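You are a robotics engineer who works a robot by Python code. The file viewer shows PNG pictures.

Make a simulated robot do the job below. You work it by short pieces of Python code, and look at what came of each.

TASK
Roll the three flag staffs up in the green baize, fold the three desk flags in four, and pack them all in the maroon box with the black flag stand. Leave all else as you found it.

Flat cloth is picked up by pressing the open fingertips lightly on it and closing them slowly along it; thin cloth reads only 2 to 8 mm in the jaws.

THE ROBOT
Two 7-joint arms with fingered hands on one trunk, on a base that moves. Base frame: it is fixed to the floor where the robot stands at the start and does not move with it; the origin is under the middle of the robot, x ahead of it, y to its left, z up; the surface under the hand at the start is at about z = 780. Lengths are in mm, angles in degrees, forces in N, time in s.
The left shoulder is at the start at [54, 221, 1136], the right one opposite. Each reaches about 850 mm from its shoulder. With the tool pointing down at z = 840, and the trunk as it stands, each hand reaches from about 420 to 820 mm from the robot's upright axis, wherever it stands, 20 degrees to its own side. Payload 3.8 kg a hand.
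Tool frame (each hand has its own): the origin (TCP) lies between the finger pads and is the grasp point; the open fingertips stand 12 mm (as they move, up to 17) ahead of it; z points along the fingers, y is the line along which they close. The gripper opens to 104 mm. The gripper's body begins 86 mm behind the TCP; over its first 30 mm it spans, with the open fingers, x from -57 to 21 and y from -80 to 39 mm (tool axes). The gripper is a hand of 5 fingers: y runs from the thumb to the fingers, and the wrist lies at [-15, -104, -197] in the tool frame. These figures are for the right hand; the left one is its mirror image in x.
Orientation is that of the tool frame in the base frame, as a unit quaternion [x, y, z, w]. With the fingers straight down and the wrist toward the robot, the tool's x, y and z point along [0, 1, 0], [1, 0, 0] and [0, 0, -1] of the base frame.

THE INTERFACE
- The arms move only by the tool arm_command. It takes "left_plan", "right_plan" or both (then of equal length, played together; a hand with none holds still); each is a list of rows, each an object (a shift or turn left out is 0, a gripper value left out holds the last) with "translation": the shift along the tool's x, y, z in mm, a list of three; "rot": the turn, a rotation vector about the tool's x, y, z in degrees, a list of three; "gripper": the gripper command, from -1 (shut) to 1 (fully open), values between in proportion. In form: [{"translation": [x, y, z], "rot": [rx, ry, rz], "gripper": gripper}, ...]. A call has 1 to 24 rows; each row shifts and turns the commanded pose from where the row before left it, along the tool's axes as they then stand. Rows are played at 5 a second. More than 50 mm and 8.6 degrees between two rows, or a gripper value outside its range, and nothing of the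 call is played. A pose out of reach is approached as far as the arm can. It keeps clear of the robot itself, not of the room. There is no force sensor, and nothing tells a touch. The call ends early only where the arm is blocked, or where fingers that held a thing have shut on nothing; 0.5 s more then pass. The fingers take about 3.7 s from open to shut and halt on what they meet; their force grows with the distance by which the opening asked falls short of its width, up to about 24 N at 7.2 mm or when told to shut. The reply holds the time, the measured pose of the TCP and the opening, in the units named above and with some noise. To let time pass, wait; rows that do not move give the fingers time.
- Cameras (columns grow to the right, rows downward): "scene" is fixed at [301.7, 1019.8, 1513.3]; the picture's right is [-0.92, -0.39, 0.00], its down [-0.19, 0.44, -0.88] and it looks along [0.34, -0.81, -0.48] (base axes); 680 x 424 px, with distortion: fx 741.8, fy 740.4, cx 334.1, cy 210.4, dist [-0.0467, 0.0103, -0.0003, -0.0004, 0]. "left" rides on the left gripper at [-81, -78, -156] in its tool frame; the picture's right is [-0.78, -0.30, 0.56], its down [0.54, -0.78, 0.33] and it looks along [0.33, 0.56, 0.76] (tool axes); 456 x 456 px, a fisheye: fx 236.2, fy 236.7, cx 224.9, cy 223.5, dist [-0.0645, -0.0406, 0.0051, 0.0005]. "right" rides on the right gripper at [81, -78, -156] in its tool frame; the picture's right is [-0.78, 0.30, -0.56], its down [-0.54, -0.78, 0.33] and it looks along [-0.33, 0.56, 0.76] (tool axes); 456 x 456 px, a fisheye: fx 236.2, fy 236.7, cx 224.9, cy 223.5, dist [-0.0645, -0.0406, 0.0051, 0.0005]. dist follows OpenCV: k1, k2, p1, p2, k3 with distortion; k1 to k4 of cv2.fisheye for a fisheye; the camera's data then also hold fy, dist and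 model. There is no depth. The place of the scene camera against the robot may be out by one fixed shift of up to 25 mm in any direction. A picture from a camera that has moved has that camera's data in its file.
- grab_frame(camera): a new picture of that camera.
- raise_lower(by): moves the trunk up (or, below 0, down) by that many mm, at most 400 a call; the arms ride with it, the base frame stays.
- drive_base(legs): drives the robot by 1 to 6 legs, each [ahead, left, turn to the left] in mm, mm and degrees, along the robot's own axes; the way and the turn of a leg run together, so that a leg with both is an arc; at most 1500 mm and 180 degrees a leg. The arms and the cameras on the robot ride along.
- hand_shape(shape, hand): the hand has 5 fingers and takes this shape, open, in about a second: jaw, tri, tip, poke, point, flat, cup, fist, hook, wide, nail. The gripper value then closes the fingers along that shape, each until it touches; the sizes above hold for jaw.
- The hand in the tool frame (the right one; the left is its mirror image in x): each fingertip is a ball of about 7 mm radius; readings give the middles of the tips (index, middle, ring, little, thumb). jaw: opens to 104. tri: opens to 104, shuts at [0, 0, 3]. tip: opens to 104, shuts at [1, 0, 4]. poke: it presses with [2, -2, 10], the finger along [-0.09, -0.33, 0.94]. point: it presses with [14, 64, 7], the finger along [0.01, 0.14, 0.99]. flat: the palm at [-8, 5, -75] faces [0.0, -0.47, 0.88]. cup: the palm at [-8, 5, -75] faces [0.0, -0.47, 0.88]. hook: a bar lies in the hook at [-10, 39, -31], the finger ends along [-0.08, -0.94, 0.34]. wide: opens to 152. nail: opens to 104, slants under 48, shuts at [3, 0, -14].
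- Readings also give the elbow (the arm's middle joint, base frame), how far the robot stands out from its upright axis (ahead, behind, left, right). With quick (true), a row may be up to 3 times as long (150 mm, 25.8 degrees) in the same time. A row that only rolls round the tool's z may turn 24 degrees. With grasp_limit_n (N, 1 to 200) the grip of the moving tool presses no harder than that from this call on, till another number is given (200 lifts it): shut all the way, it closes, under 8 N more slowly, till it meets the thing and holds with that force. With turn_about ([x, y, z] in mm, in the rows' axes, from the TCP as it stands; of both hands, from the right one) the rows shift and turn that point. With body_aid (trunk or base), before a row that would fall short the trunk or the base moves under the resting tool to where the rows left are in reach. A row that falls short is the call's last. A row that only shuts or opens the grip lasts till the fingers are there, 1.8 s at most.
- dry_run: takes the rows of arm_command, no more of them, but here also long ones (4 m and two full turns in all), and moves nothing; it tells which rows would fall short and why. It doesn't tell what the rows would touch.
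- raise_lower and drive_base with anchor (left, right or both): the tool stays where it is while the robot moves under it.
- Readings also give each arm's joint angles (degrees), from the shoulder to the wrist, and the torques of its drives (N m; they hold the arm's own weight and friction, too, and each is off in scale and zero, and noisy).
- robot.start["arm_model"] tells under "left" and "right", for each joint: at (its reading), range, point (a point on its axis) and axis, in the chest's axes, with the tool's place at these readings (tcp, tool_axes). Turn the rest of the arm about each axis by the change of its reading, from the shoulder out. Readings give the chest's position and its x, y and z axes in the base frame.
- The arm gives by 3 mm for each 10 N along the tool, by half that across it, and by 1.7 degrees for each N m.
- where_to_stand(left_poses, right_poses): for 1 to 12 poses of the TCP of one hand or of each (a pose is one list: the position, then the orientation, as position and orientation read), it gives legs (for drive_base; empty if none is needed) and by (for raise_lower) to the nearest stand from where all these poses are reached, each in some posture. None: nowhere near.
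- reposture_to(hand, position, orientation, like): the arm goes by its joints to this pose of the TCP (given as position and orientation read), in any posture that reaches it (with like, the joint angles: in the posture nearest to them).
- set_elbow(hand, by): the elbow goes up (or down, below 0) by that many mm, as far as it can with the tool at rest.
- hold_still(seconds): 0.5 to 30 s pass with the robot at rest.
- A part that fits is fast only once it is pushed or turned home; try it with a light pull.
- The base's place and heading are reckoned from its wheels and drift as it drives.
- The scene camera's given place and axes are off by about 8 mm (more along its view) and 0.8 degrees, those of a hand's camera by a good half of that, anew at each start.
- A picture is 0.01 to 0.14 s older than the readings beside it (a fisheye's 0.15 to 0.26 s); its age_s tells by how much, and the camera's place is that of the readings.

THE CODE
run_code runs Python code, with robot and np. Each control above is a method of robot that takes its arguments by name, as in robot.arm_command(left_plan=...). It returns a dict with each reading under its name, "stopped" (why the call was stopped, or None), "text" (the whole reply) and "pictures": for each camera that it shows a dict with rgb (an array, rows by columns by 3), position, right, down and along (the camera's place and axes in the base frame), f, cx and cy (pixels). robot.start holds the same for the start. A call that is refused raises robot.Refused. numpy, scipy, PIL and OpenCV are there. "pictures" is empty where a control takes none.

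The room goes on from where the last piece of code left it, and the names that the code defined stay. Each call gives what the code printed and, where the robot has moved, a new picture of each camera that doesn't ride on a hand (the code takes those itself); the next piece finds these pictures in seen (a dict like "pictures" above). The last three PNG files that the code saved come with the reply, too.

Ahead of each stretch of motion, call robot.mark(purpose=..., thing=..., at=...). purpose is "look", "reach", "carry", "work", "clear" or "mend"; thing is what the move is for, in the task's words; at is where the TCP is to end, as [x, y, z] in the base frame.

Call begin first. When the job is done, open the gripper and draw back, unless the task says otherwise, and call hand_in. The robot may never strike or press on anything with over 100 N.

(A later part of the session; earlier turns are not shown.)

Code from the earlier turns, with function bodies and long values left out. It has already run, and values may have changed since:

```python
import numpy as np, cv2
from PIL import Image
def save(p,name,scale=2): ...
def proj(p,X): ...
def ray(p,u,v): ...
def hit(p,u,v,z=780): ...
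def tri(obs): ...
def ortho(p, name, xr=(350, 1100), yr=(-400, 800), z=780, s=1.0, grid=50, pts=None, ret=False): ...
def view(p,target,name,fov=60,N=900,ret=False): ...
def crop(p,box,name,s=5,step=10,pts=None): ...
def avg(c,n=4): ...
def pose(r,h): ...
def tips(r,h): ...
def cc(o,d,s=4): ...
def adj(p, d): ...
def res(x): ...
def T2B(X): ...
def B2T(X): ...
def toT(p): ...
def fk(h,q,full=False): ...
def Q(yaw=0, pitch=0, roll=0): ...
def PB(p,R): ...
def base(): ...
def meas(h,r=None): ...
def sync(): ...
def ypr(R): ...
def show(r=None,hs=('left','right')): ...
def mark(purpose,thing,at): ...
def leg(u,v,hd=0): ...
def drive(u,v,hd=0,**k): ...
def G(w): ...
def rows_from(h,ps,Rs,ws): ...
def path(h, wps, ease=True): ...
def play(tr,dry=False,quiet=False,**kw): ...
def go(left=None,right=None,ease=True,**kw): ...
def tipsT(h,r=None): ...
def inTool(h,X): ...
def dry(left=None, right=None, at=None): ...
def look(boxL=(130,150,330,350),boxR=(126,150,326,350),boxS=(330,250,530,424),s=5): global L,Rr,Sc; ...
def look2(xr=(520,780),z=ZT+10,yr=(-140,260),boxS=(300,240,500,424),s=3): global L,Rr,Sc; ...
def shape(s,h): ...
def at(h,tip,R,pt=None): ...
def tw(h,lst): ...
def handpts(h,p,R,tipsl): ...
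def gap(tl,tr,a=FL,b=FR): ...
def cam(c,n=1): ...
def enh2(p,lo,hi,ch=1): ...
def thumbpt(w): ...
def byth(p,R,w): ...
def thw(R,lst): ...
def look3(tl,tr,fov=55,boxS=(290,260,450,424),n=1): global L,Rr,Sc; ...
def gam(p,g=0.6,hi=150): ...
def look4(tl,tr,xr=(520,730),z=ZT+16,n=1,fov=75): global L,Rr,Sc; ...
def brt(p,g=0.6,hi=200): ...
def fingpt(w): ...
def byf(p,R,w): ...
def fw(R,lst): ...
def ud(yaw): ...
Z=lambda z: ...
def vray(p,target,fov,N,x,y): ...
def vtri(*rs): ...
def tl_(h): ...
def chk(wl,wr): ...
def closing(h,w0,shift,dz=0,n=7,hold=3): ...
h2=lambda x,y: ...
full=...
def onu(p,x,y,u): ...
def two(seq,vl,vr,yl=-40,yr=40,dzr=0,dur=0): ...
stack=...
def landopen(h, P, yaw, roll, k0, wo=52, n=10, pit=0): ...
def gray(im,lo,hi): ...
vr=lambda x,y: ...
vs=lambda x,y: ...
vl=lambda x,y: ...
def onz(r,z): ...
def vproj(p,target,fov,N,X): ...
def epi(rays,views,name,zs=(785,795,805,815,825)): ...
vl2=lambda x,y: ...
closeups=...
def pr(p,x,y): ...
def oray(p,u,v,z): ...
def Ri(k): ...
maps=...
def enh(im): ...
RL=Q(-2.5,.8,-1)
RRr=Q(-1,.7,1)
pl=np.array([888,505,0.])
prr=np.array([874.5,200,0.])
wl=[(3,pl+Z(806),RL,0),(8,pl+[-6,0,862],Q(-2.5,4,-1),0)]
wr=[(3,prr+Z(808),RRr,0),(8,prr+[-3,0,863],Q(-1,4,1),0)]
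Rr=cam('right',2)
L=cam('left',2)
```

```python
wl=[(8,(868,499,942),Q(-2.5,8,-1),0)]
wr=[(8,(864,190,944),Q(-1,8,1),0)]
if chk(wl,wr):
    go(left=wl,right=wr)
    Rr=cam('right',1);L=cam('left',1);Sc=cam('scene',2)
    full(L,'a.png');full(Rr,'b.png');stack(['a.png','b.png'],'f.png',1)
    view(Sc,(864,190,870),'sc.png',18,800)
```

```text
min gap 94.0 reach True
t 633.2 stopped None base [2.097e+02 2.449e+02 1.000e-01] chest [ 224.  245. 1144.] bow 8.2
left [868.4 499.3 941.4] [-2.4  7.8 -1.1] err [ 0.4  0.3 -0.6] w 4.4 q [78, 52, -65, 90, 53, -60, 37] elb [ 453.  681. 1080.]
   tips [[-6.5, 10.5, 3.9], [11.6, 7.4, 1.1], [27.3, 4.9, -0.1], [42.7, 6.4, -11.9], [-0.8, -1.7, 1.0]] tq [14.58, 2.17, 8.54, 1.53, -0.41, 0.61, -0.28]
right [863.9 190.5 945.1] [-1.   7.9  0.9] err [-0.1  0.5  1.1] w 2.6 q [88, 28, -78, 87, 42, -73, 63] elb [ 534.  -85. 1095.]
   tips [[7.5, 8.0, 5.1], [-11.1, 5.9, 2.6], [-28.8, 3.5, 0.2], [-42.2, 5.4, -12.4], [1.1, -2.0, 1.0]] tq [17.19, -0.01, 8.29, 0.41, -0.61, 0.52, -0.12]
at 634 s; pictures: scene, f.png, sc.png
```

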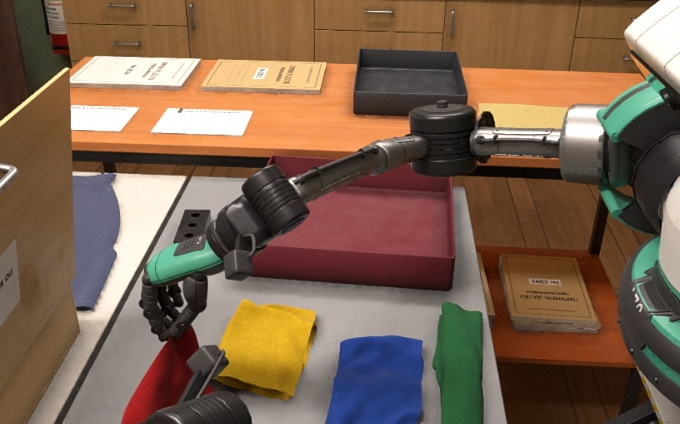

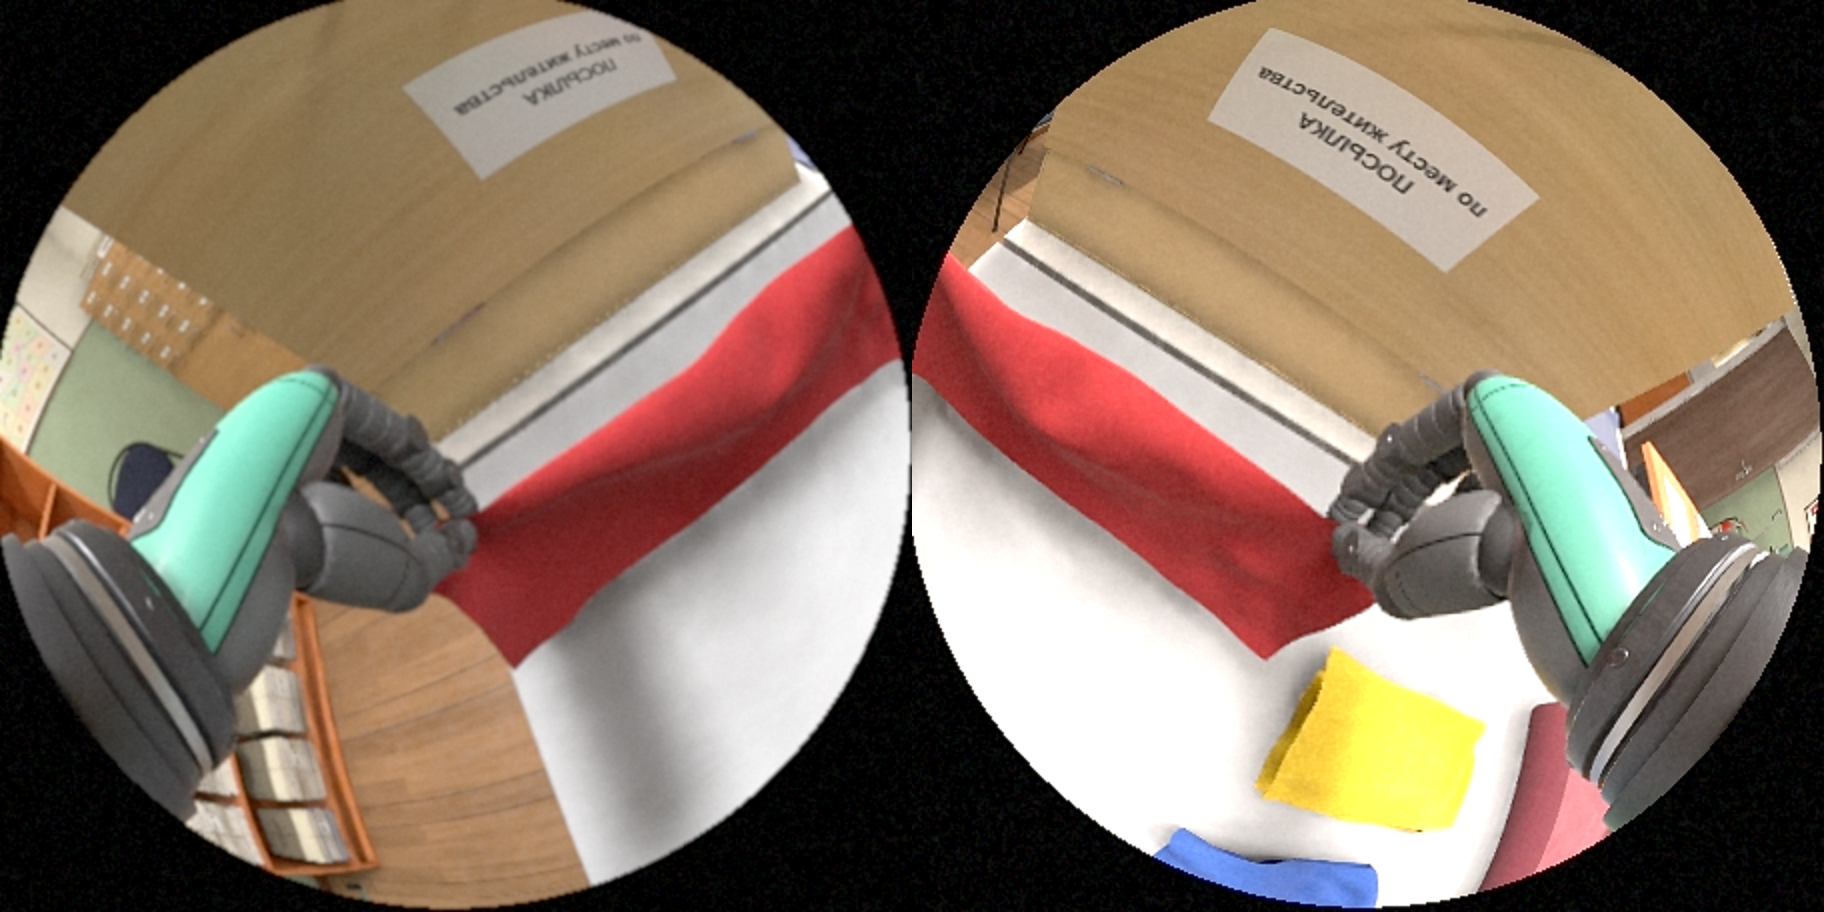

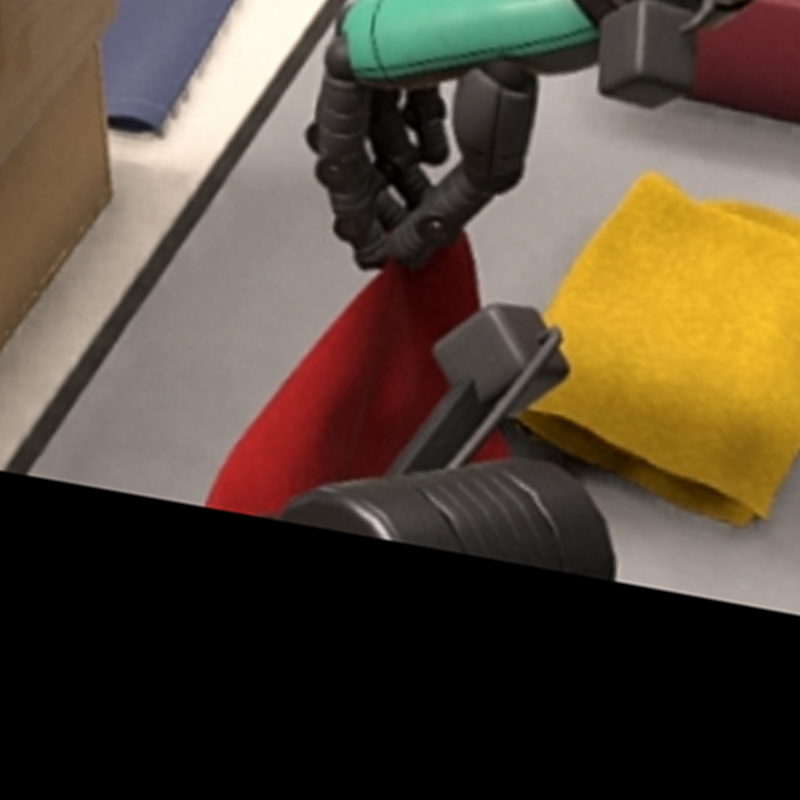

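```python
wl=[(4,(856,499,906),Q(-2.5,10,-1),0),(9,(798,499,898),Q(-2.5,14,-1),0),(15,(738,498,848),Q(-2.5,24,-1),0),(18,(710,497,818),Q(-2.5,29,-1),0)]
wr=[(4,(852,187,908),Q(-1,10,1),0),(9,(794,186,900),Q(-1,14,1),0),(15,(734,186,850),Q(-1,24,1),0),(18,(706,186,821),Q(-1,29,1),0)]
if chk(wl,wr):
    mark('work','red desk flag (first fold)',wr[-1][1])
    go(left=wl,right=wr)
    Rr=cam('right',2);L=cam('left',2)
    full(L,'a.png');full(Rr,'b.png');stack(['a.png','b.png'],'f.png',1)
    maps((640,980),(80,620),785)
```

```text
min gap 99.0 reach True
t 637.9 stopped None base [2.097e+02 2.449e+02 1.000e-01] chest [ 224.  245. 1145.] bow 8.1
left [709.6 497.1 817.1] [-2.4 28.6 -1.1] err [-0.4  0.1 -0.9] w 4.8 q [39, 78, -66, 126, -17, -45, 96] elb [ 317.  745. 1068.]
   tips [[-5.8, 10.9, 4.2], [11.6, 7.4, 1.1], [27.3, 4.9, -0.1], [42.7, 6.4, -11.9], [-1.1, -2.7, 0.5]] tq [7.5, 7.39, 6.83, 3.11, -0.69, -0.15, -0.25]
right [705.8 186.9 822.8] [-1.2 29.2  1.3] err [-0.2  0.9  1.8] w 0.0 q [68, 41, -96, 122, -11, -82, 98] elb [ 467. -147. 1013.]
   tips [[8.0, 8.0, 5.3], [-9.4, 6.1, 4.3], [-28.6, 1.9, -0.5], [-42.2, 2.9, -11.8], [1.1, -2.0, 1.0]] tq [10.5, 1.42, 6.55, 2.5, -0.97, -0.01, -0.1]
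at 638 s; pictures: scene, f.png, s.png
```

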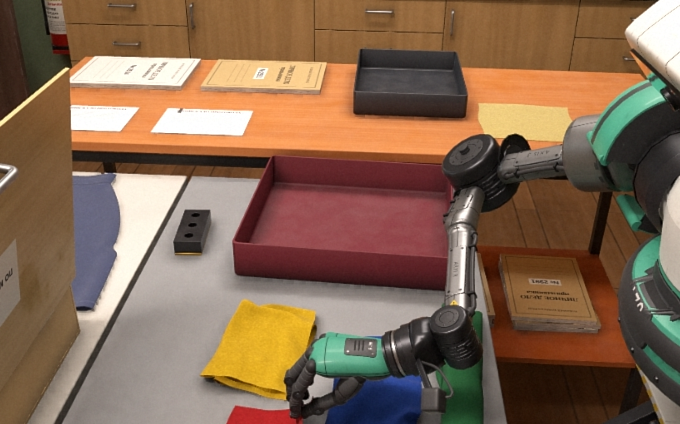

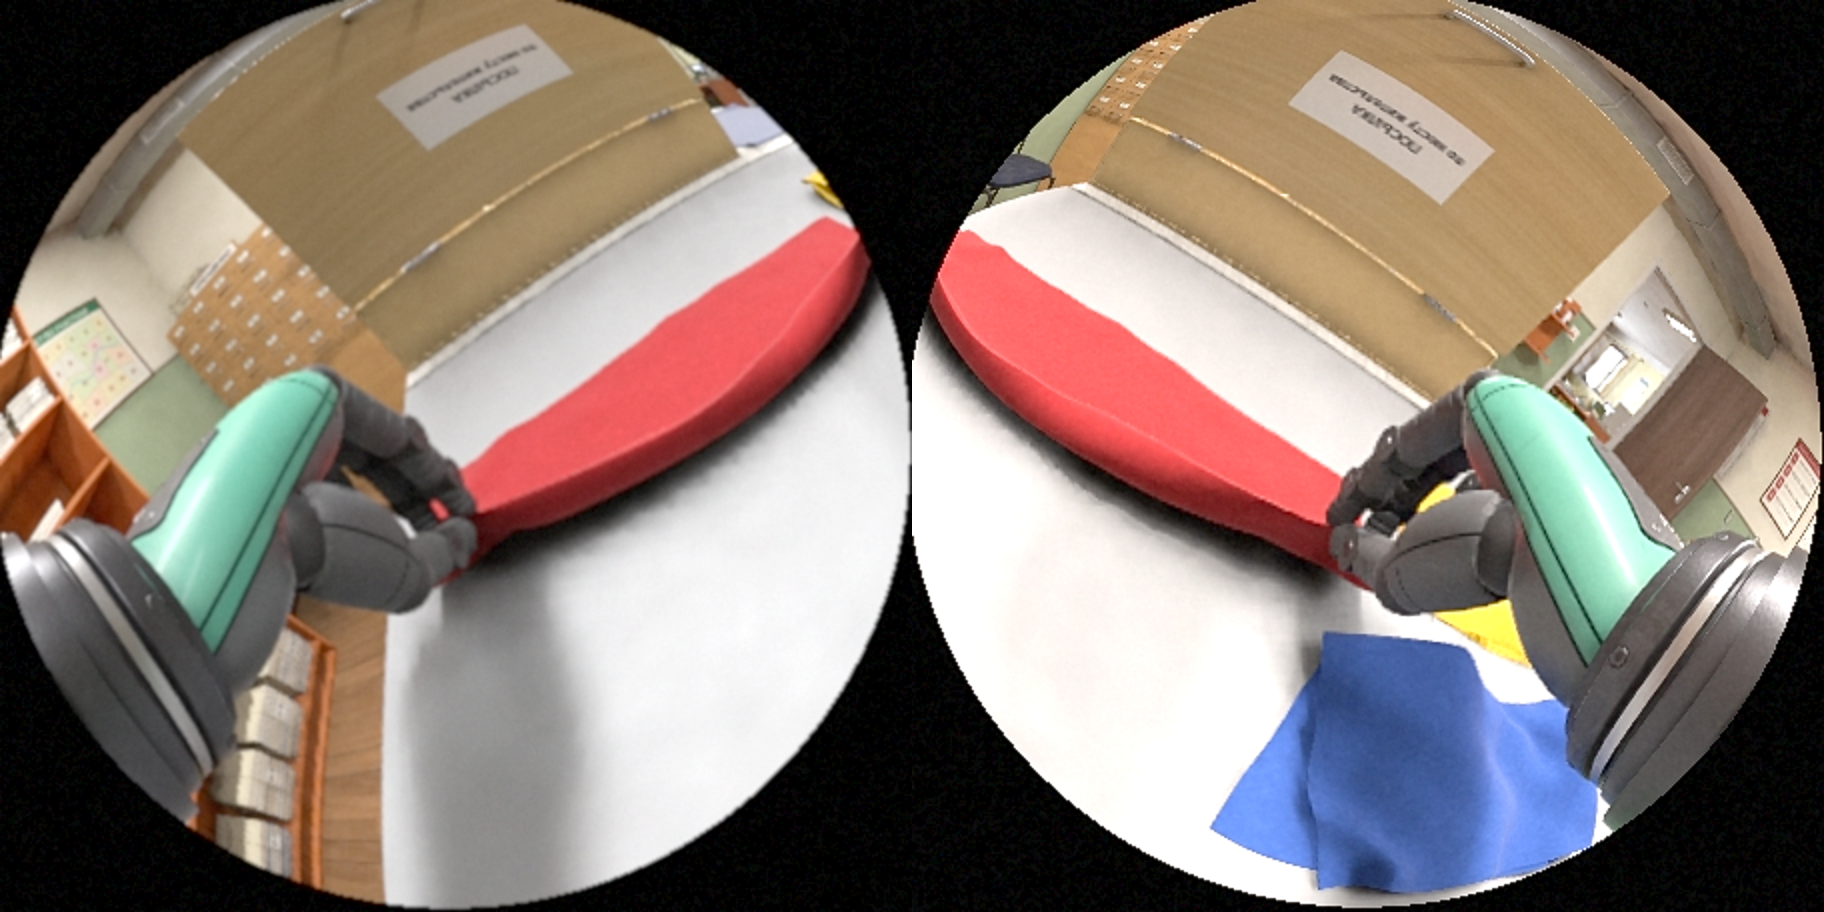

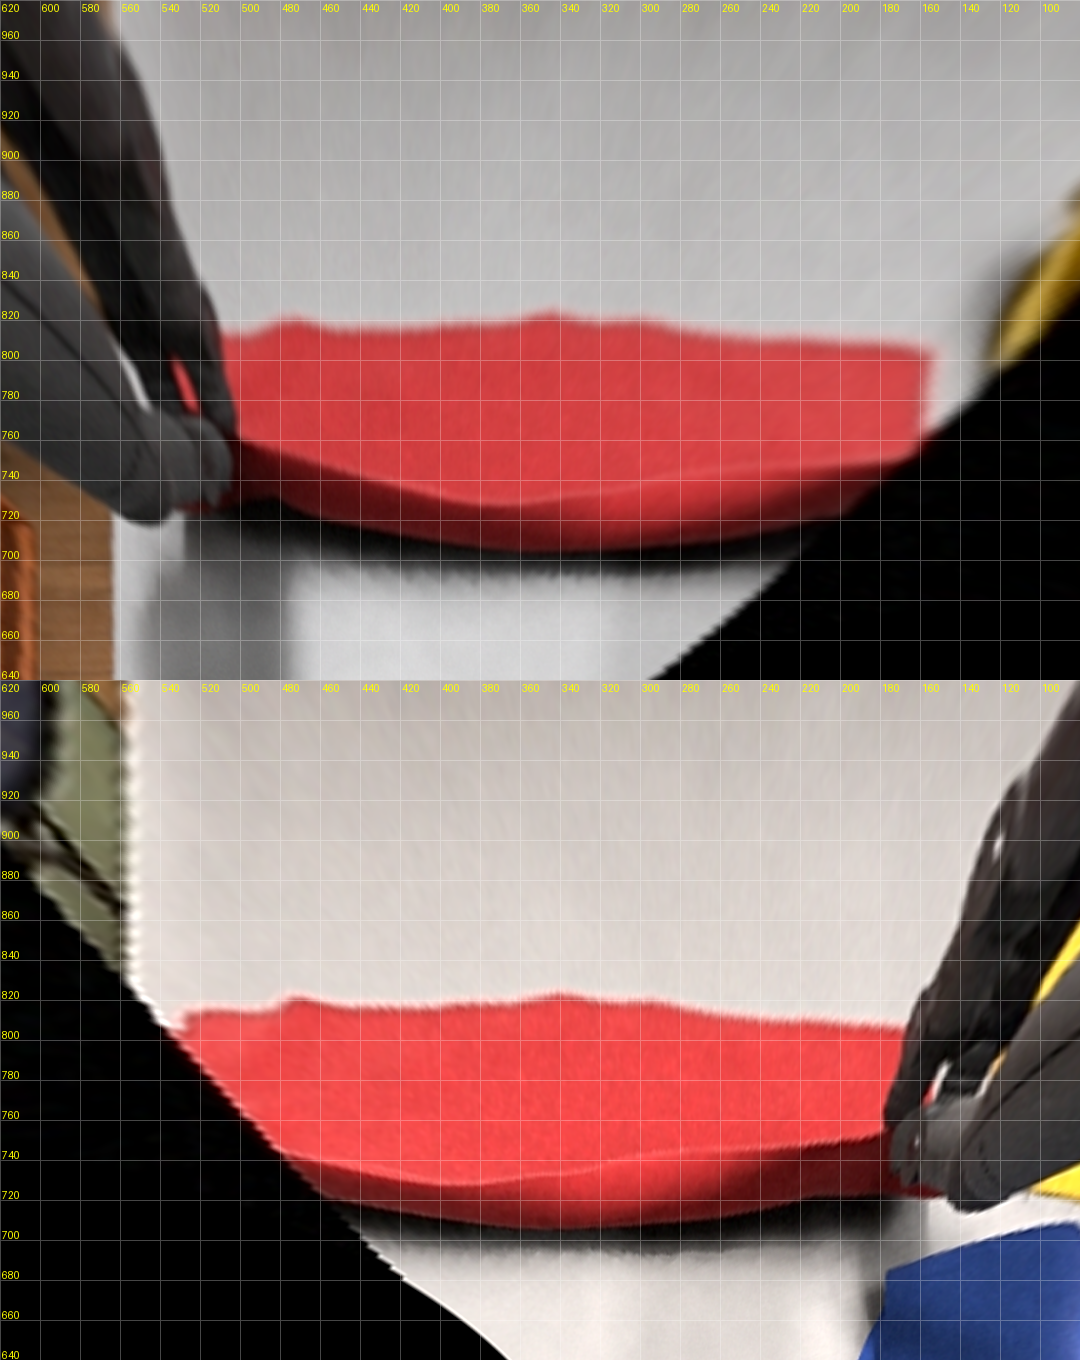

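```python
wl=[(5,(700,497,822),Q(-2.5,29,-1),34),(9,(680,505,862),Q(-6,27,-1),44),(20,(630,545,935),Q(-18,18,0),50)]
wr=[(5,(697,186,826),Q(-1,29,1),34),(9,(692,195,864),Q(10,25,1),52),(24,(757,335,858),Q(90,.6,0),72)]
if chk(wl,wr):
    mark('reach','red desk flag (middle of the strip)',wr[-1][1])
    go(left=wl,right=wr)
    Rr=cam('right',2);L=cam('left',2);Sc=cam('scene',2)
    full(L,'a.png');full(Rr,'b.png');stack(['a.png','b.png'],'f.png',1)
    maps((620,900),(80,620),787)
    ortho(Sc,'sc.png',(620,900),(-100,260),787,2.5,20)
```

```text
min gap 101.0 reach True
t 643.3 stopped None base [2.097e+02 2.449e+02 1.000e-01] chest [ 224.  245. 1145.] bow 8.1
left [630.3 545.2 934.4] [-18.1  18.1  -0.2] err [ 0.3  0.2 -0.6] w 49.7 q [36, 118, -48, 140, 30, -12, 71] elb [ 224.  734. 1253.]
   tips [[-5.9, 31.9, 4.1], [10.6, 31.9, 3.6], [27.5, 32.6, -0.4], [42.9, 34.2, -12.2], [0.2, -33.0, 3.0]] tq [3.98, 8.63, 6.27, -0.63, -0.21, 0.33, -0.18]
right [756.9 335.8 859.1] [90.   0.7  0.2] err [-0.1  0.8  1.1] w 72.7 q [93, 13, -96, 65, 116, -53, -48] elb [ 554.  -12. 1108.]
   tips [[6.6, 42.8, 3.9], [-10.7, 43.2, 4.5], [-27.7, 43.1, 0.7], [-43.1, 45.4, -13.0], [0.2, -42.2, 3.2]] tq [17.46, 0.5, 7.61, -0.68, 0.53, 0.57, -0.08]
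at 643 s; pictures: scene, f.png, s.png, sc.png
```

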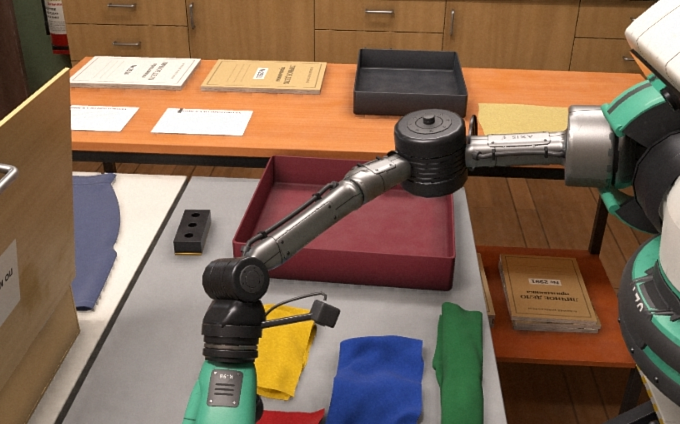

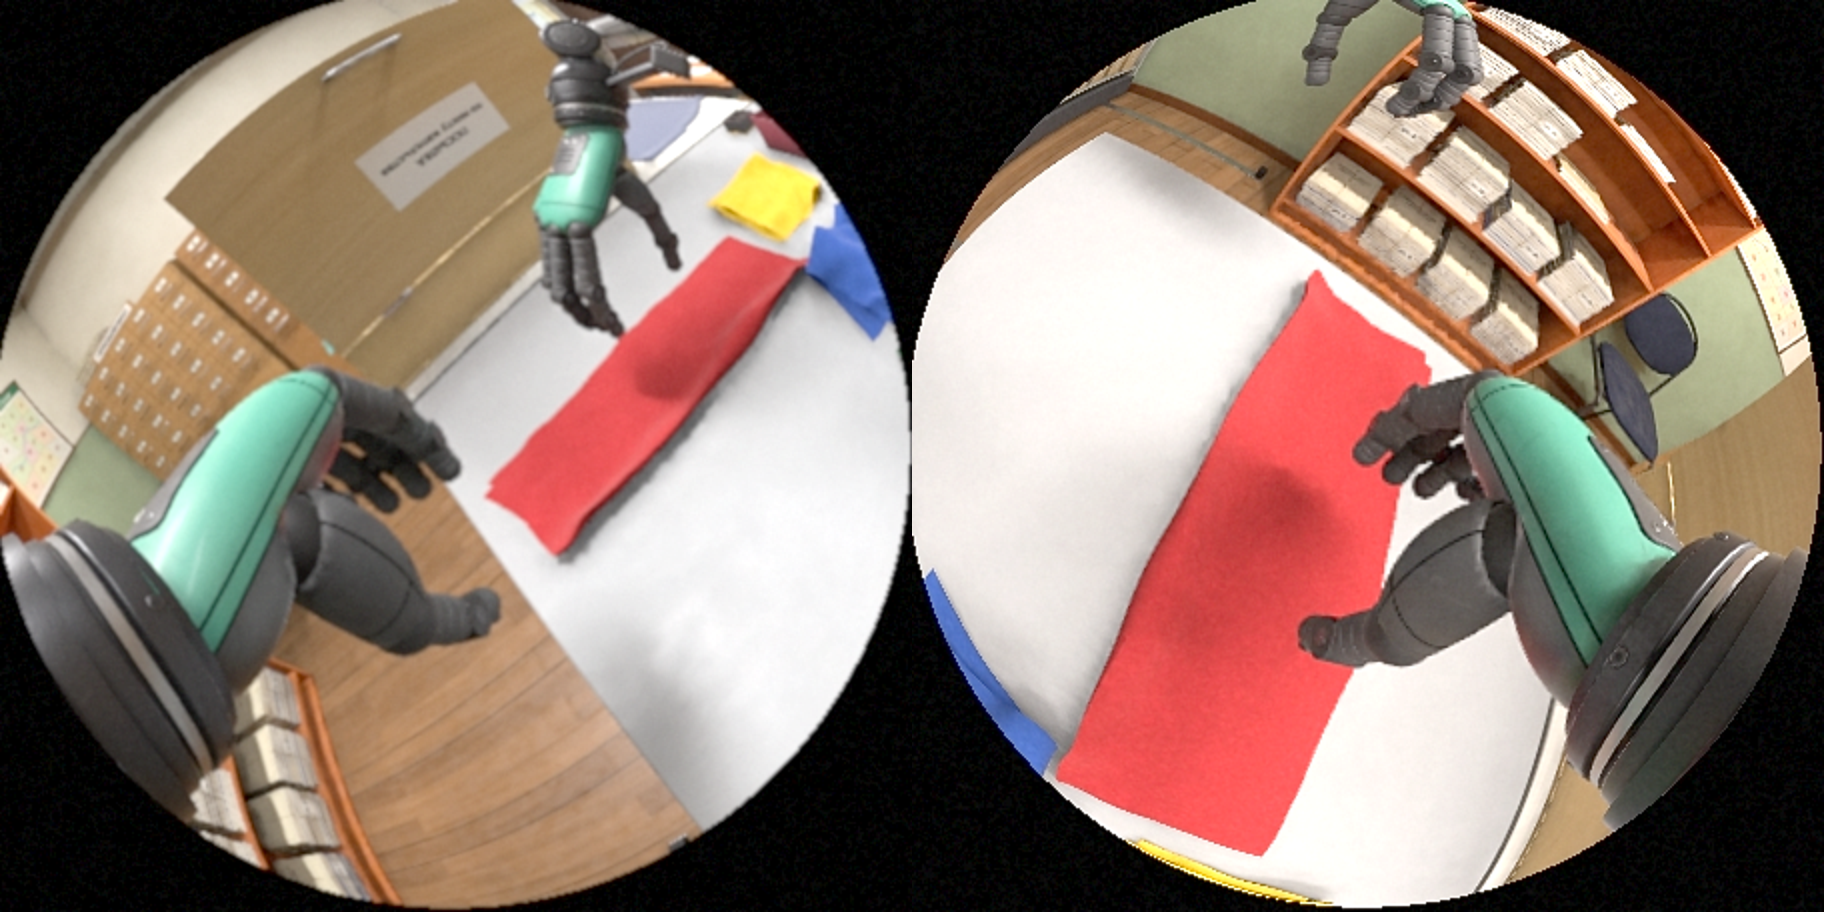

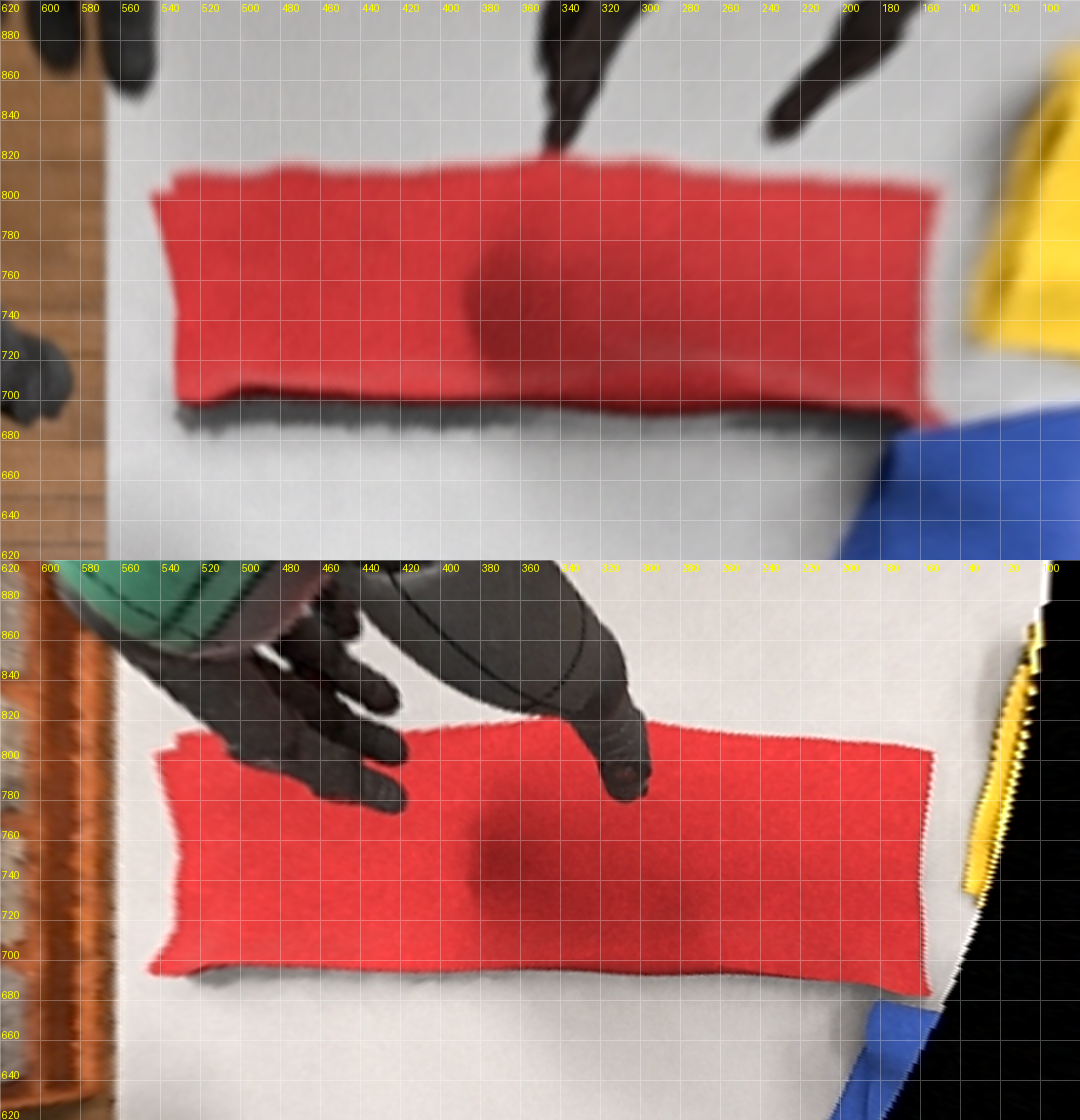

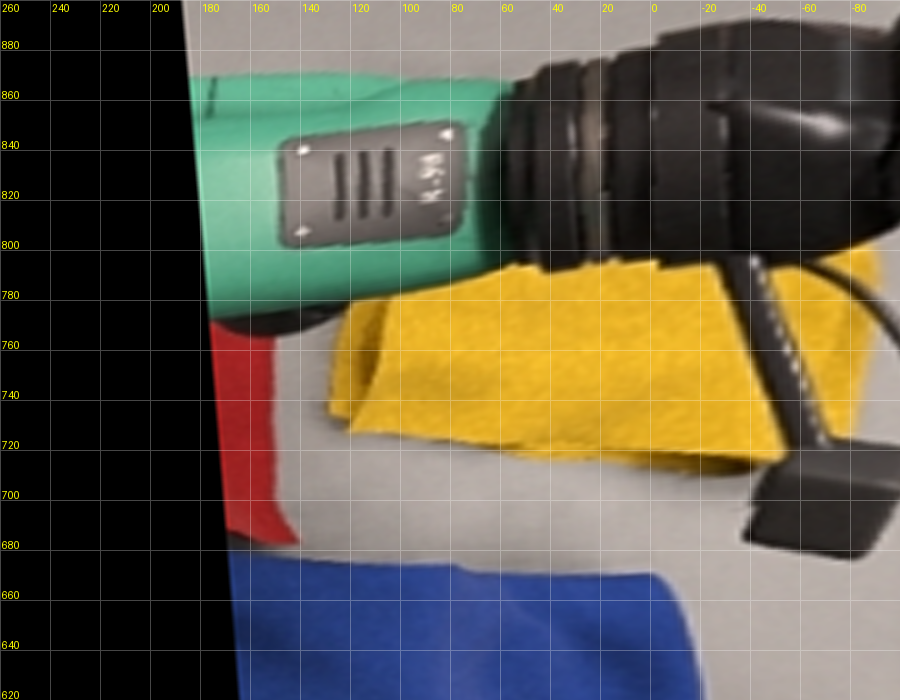

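```python
RRr=Q(89,.6,.5);pc=np.array([754,345,0.])
wr=[(5,pc+Z(812),RRr,72),(9,pc+Z(795.5),RRr,72)]
if chk(None,wr):
    mark('reach','red desk flag (middle of the strip)',wr[-1][1])
    go(right=wr)
    Rr=cam('right',2);L=cam('left',2)
    a=view(brt(Rr,.9,230),meas('right')[0],'',60,700,True);b=view(brt(L,.9,230),meas('right')[0],'',30,700,True)
    Image.fromarray(np.hstack([b,a])).save('l.png')
```

```text
min gap 173.0 reach True
t 645.5 stopped None base [2.097e+02 2.449e+02 1.000e-01] chest [ 224.  245. 1145.] bow 8.1
right [753.3 346.1 797.9] [89.   0.6  0.6] err [-0.7  1.1  2.4] w 72.8 q [87, 9, -98, 60, 115, -48, -51] elb [ 550.    6. 1077.]
   tips [[6.6, 42.8, 3.9], [-10.7, 43.2, 4.5], [-27.7, 43.1, 0.7], [-43.1, 45.4, -13.0], [-0.6, -43.5, 2.1]] tq [16.48, -0.11, 6.29, 0.02, 0.44, 0.3, -0.05]
at 645 s; pictures: scene, l.png
```

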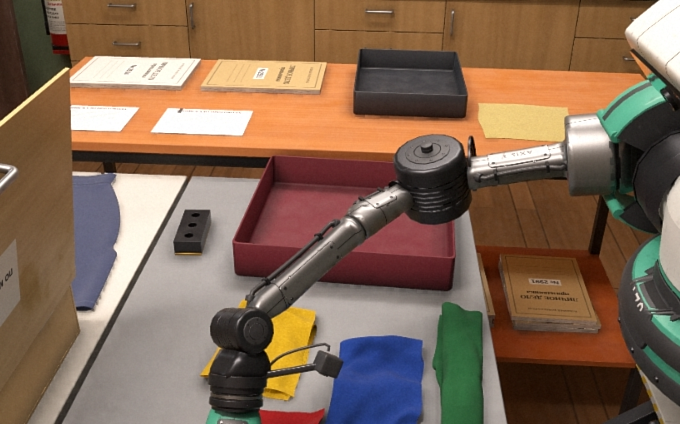

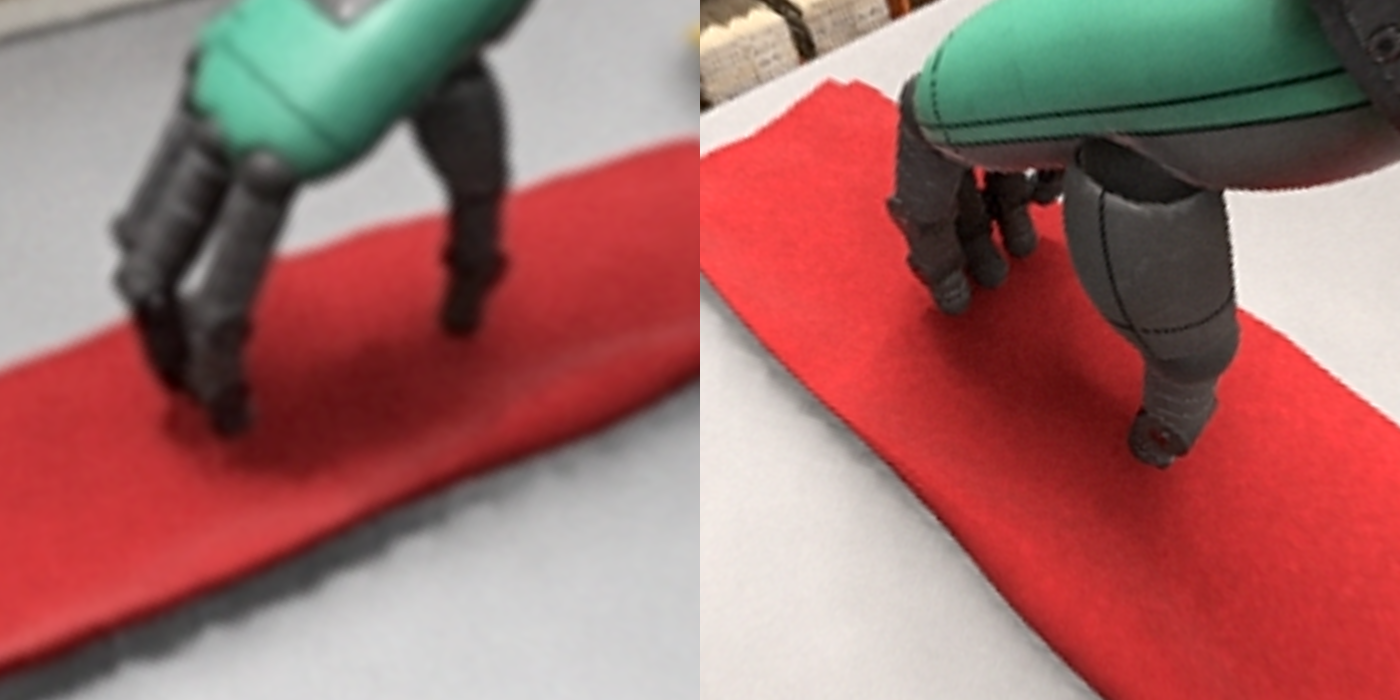

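```python
wr=[(2,pc+Z(792.3),RRr,71),(14,pc+Z(792.3),RRr,26)]
mark('work','red desk flag (second fold)',wr[-1][1])
go(right=wr,ease=False)
Rr=cam('right',2);L=cam('left',2)
a=view(brt(Rr,.9,230),meas('right')[0],'',60,700,True);b=view(brt(L,.9,230),meas('right')[0],'',40,700,True)
Image.fromarray(np.hstack([b,a])).save('l.png')
```

```text
t 651.7 stopped None base [2.097e+02 2.449e+02 1.000e-01] chest [ 223.  245. 1145.] bow 8.1
right [753.5 346.4 796.9] [88.8  0.8  0.5] err [-0.5  1.4  4.6] w 22.0 q [87, 9, -98, 60, 115, -48, -51] elb [ 550.    8. 1076.]
   tips [[5.8, 15.4, 3.3], [-10.8, 18.0, 2.7], [-28.5, 14.7, 1.0], [-41.7, 16.6, -11.8], [1.2, -11.0, 1.5]] tq [14.06, 0.02, 4.14, -0.98, -0.05, -0.04, -0.11]
at 652 s; pictures: scene, l.png
```

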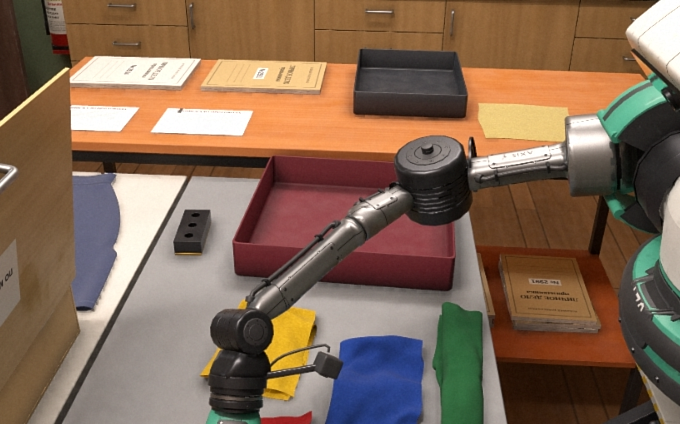

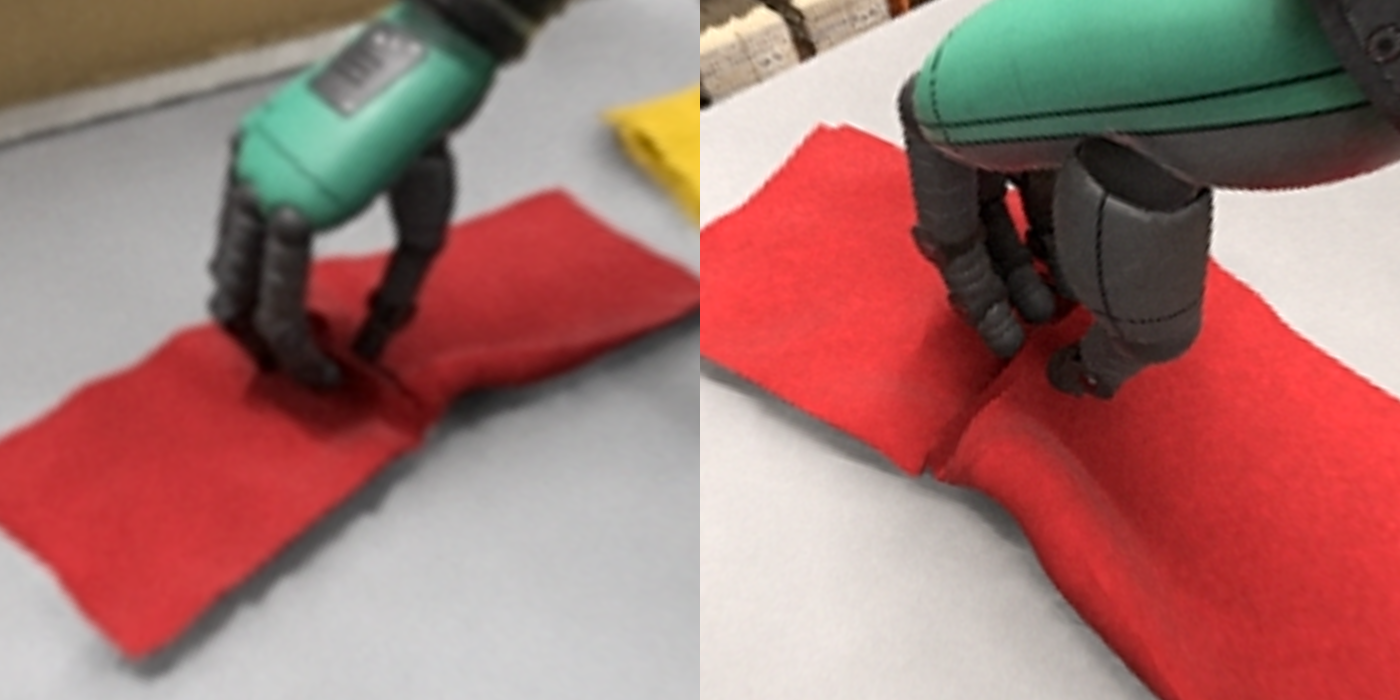

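```python
wr=[(5,pc+Z(792.8),RRr,5),(7,pc+Z(794),RRr,0)]
go(right=wr,ease=False,grasp_limit_n=17)
wr=[(3,pc+Z(810),RRr,0),(9,pc+[0,-4,890],RRr,0)]
mark('work','red desk flag (second fold)',wr[-1][1])
go(right=wr)
Rr=cam('right',2);L=cam('left',2)
a=view(brt(Rr,.9,230),meas('right')[0]-Z(40),'',70,700,True);b=view(brt(L,.9,230),meas('right')[0]-Z(40),'',50,700,True)
Image.fromarray(np.hstack([b,a])).save('l.png')
```

```text
t 653.8 stopped None base [2.097e+02 2.449e+02 1.000e-01] chest [ 224.  245. 1145.] bow 8.1
right [753.3 346.1 797.3] [88.8  0.7  0.6] err [-0.7  1.1  3.3] w 11.2 q [87, 9, -98, 60, 115, -48, -51] elb [ 550.    6. 1076.]
   tips [[5.2, 12.5, 3.2], [-10.9, 11.8, 3.2], [-27.6, 10.3, -0.3], [-43.5, 11.4, -12.6], [0.4, -3.0, -0.3]] tq [15.34, -0.37, 5.63, -0.4, 0.33, 0.25, -0.13]
t 656.1 stopped None base [2.097e+02 2.449e+02 1.000e-01] chest [ 224.  245. 1144.] bow 8.2
right [753.3 341.3 892. ] [88.8  0.4  0.6] err [-0.7  0.3  2. ] w 9.8 q [96, 13, -95, 67, 116, -54, -44] elb [ 555.  -13. 1124.]
   tips [[5.2, 12.5, 3.2], [-10.9, 11.8, 3.2], [-28.6, 9.8, 0.3], [-43.1, 10.0, -12.1], [0.4, -3.0, -0.3]] tq [17.16, -0.17, 8.1, -1.27, 0.63, 0.5, -0.12]
at 656 s; pictures: scene, l.png
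```

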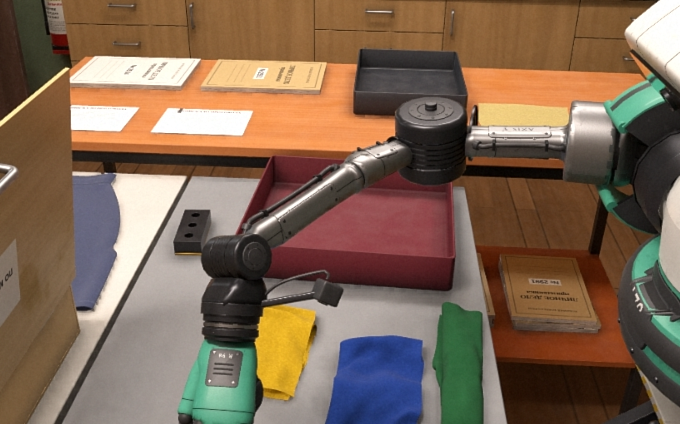

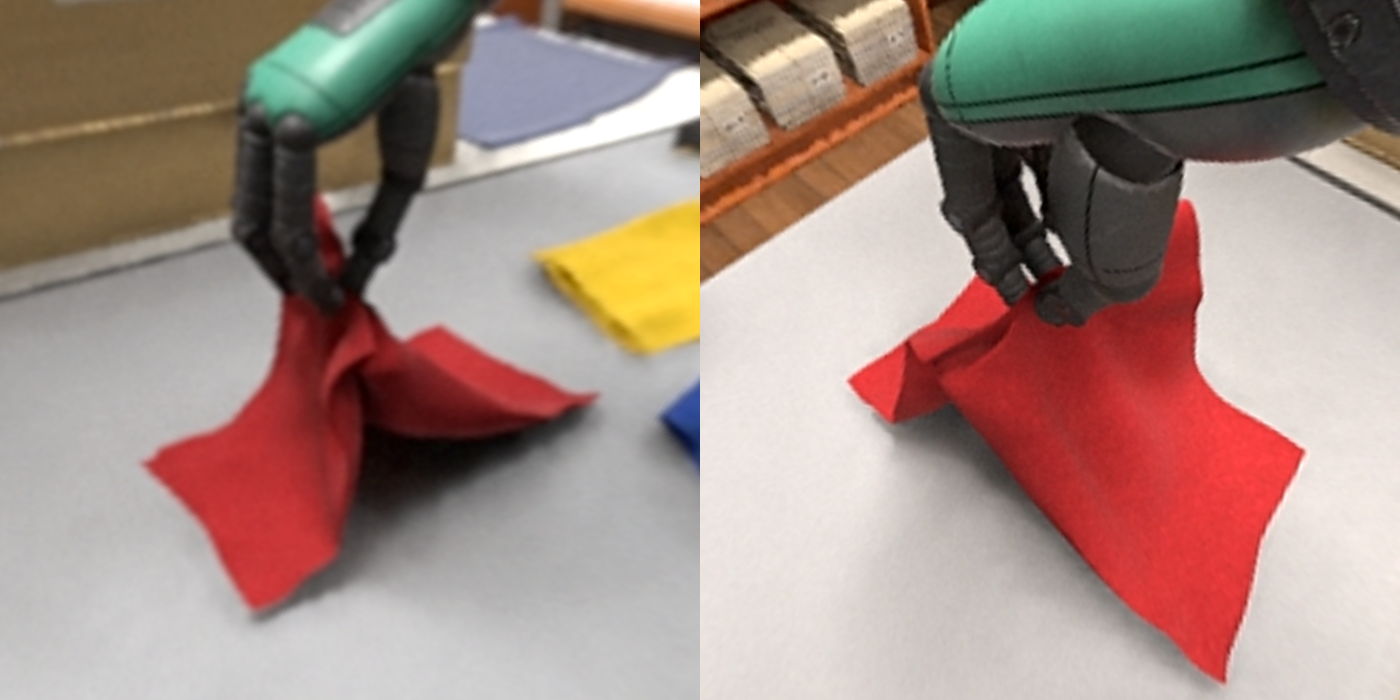

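```python
wr=[(7,(756,325,990),Q(84,3,.5),0),(24,(790,75,1052),Q(-2.5,14,0),0)]
print(chk(None,wr))
dry(right=[((800,-240,1052),Q(-2.5,14,0)),((825,-240,965),Q(-2.5,6,0)),((760,-240,945),Q(-2.5,10,0)),((640,-240,820),Q(-2.5,30,0)),((610,-240,840),Q(-2.5,30,0)),((788,-55,800),Q(85,0,0)),((615,5,800),Q(88,0,0))],at=(210,-60))
```

```text
min gap 173.0 reach True
True
right hand would fall short: row 5 (row 5: joint 4 at its end (1 is at the shoulder); short by 12.0 mm and 0.0 degrees; another posture of the arm reaches the last pose; with body_aid the robot looks for a place from which the rows are in reach)
--
at 656 s; pictures: scene
```

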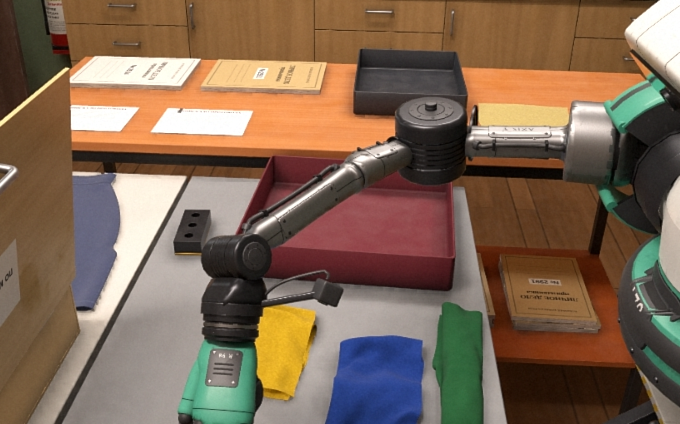

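```python
wr=[(7,(756,325,990),Q(84,3,.5),0),(24,(815,35,1054),Q(-2.5,14,0),0)]
if chk(None,wr):
    mark('carry','red desk flag',(810,-240,965))
    go(right=wr)
    Rr=cam('right',1);L=cam('left',1);Sc=cam('scene',1)
    t=meas('right')[0]-Z(85)
    a=view(brt(Rr,.9,230),t,'',60,700,True);b=view(brt(L,.9,230),t,'',35,700,True);c=view(Sc,t,'',16,700,True)
    Image.fromarray(np.hstack([b,a,c])).save('l.png')
```

```text
min gap 173.0 reach True
t 661.5 stopped None base [2.097e+02 2.449e+02 1.000e-01] chest [ 224.  245. 1144.] bow 8.2
right [ 814.4   34.6 1055.4] [-2.6 13.9  0. ] err [-0.6 -0.4  1.4] w 9.8 q [133, 56, -117, 109, 63, -58, 66] elb [ 427. -201. 1233.]
   tips [[5.2, 12.5, 3.2], [-10.9, 11.8, 3.2], [-27.7, 7.7, -0.5], [-43.1, 10.0, -12.1], [-0.8, -3.2, 0.1]] tq [12.25, -2.87, 8.4, -3.17, -0.83, 0.34, -0.05]
at 662 s; pictures: scene
```

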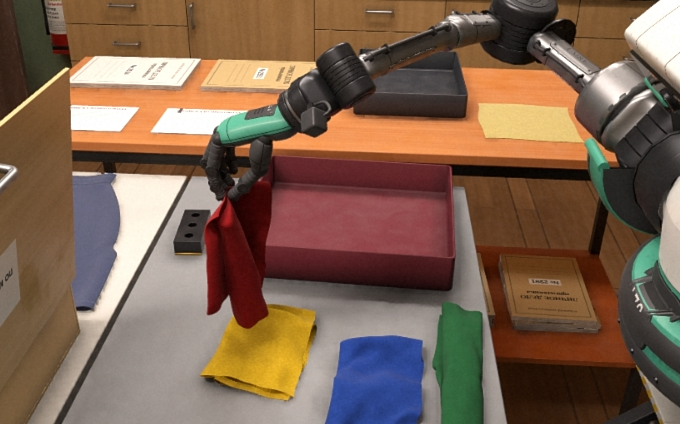

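```python
Rr=cam('right',2);L=cam('left',2);Sc=cam('scene',2)
t=meas('right')[0]-Z(85)
a=view(brt(Rr,.9,230),t,'',60,600,True);b=view(brt(L,.9,230),t,'',35,600,True);c=view(brt(Sc,.7,230),t,'',16,600,True)
Image.fromarray(np.hstack([b,a,c])).save('l2.png')
```

```text
at 664 s; pictures: l2.png
```

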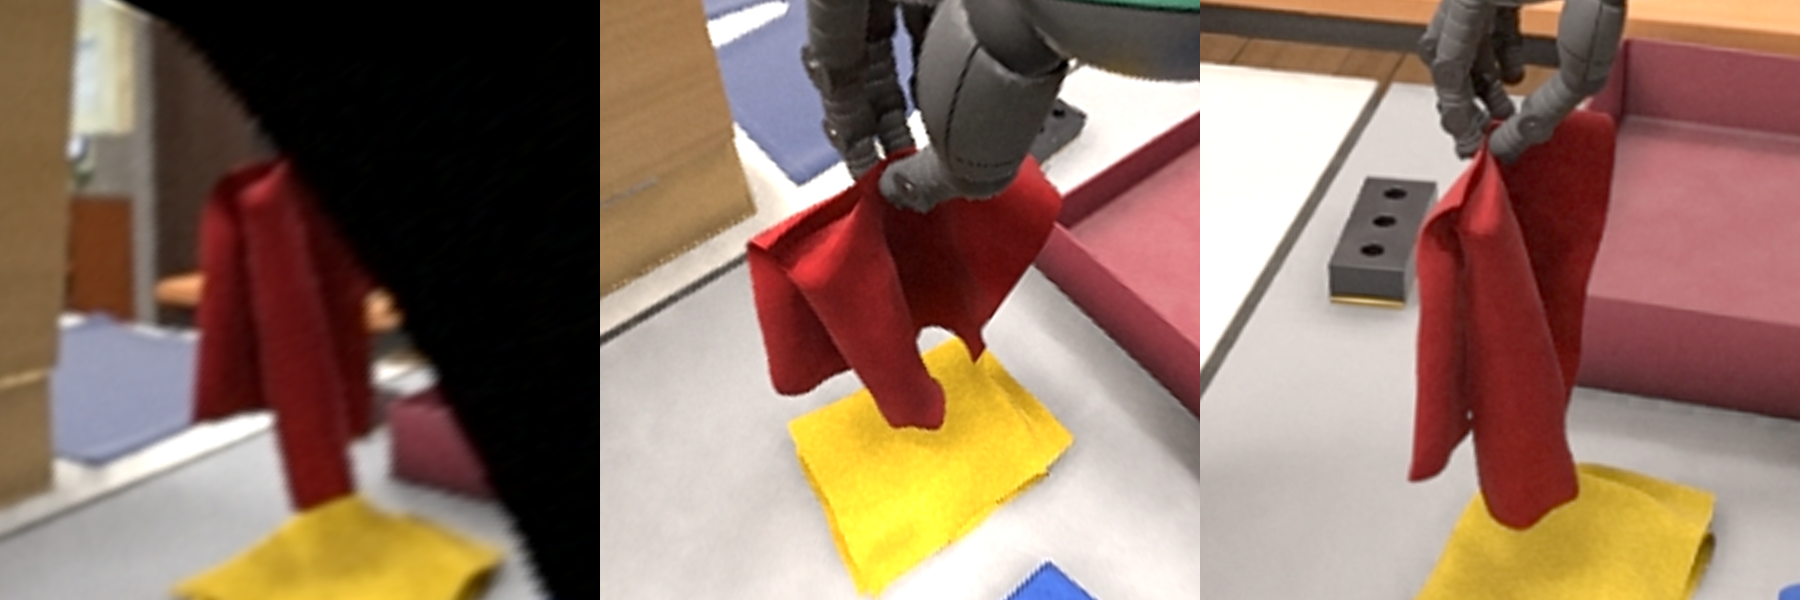

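```python
print('near-left',vtri(vray(L,t,35,600,315,510),vray(Rr,t,60,600,315,430),vray(Sc,t,16,600,320,528)))
print('far-left',vtri(vray(L,t,35,600,196,421),vray(Rr,t,60,600,185,395),vray(Sc,t,16,600,212,482)))
r=vray(Rr,t,60,600,378,362);print([onz(r,z).round(0).tolist() for z in (860,875,890,905,920)])
print('right',vtri(r,vray(L,t,35,600,352,441)))
print('top-left',vtri(vray(L,t,35,600,215,180),vray(Rr,t,60,600,150,243),vray(Sc,t,16,600,222,222)))
print('top-right',vtri(vray(Rr,t,60,600,460,200),vray(Sc,t,16,600,412,120)))
c=view(brt(Sc,.55,200),t,'',13,1000,True);a=view(brt(Rr,.7,200),t+[0,0,20],'',48,1000,True)
Image.fromarray(np.hstack([a,c])).save('l2.png')
```

```text
near-left (array([795.4,  43.4, 840.9]), [np.float64(1.6), np.float64(7.3), np.float64(6.0)])
far-left (array([839.8, 102.3, 905. ]), [np.float64(0.8), np.float64(2.4), np.float64(1.7)])
[[793.0, -19.0, 860.0], [789.0, -12.0, 875.0], [785.0, -6.0, 890.0], [781.0, 0.0, 905.0], [778.0, 7.0, 920.0]]
right (array([795.3, -10. , 872.3]), [np.float64(6.5), np.float64(6.5)])
top-left (array([ 835.1,   89.7, 1042.4]), [np.float64(1.8), np.float64(2.0), np.float64(2.1)])
top-right (array([ 7.6870e+02, -3.0000e-01,  1.0558e+03]), [np.float64(0.9), np.float64(0.9)])
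at 664 s; pictures: l2.png
```

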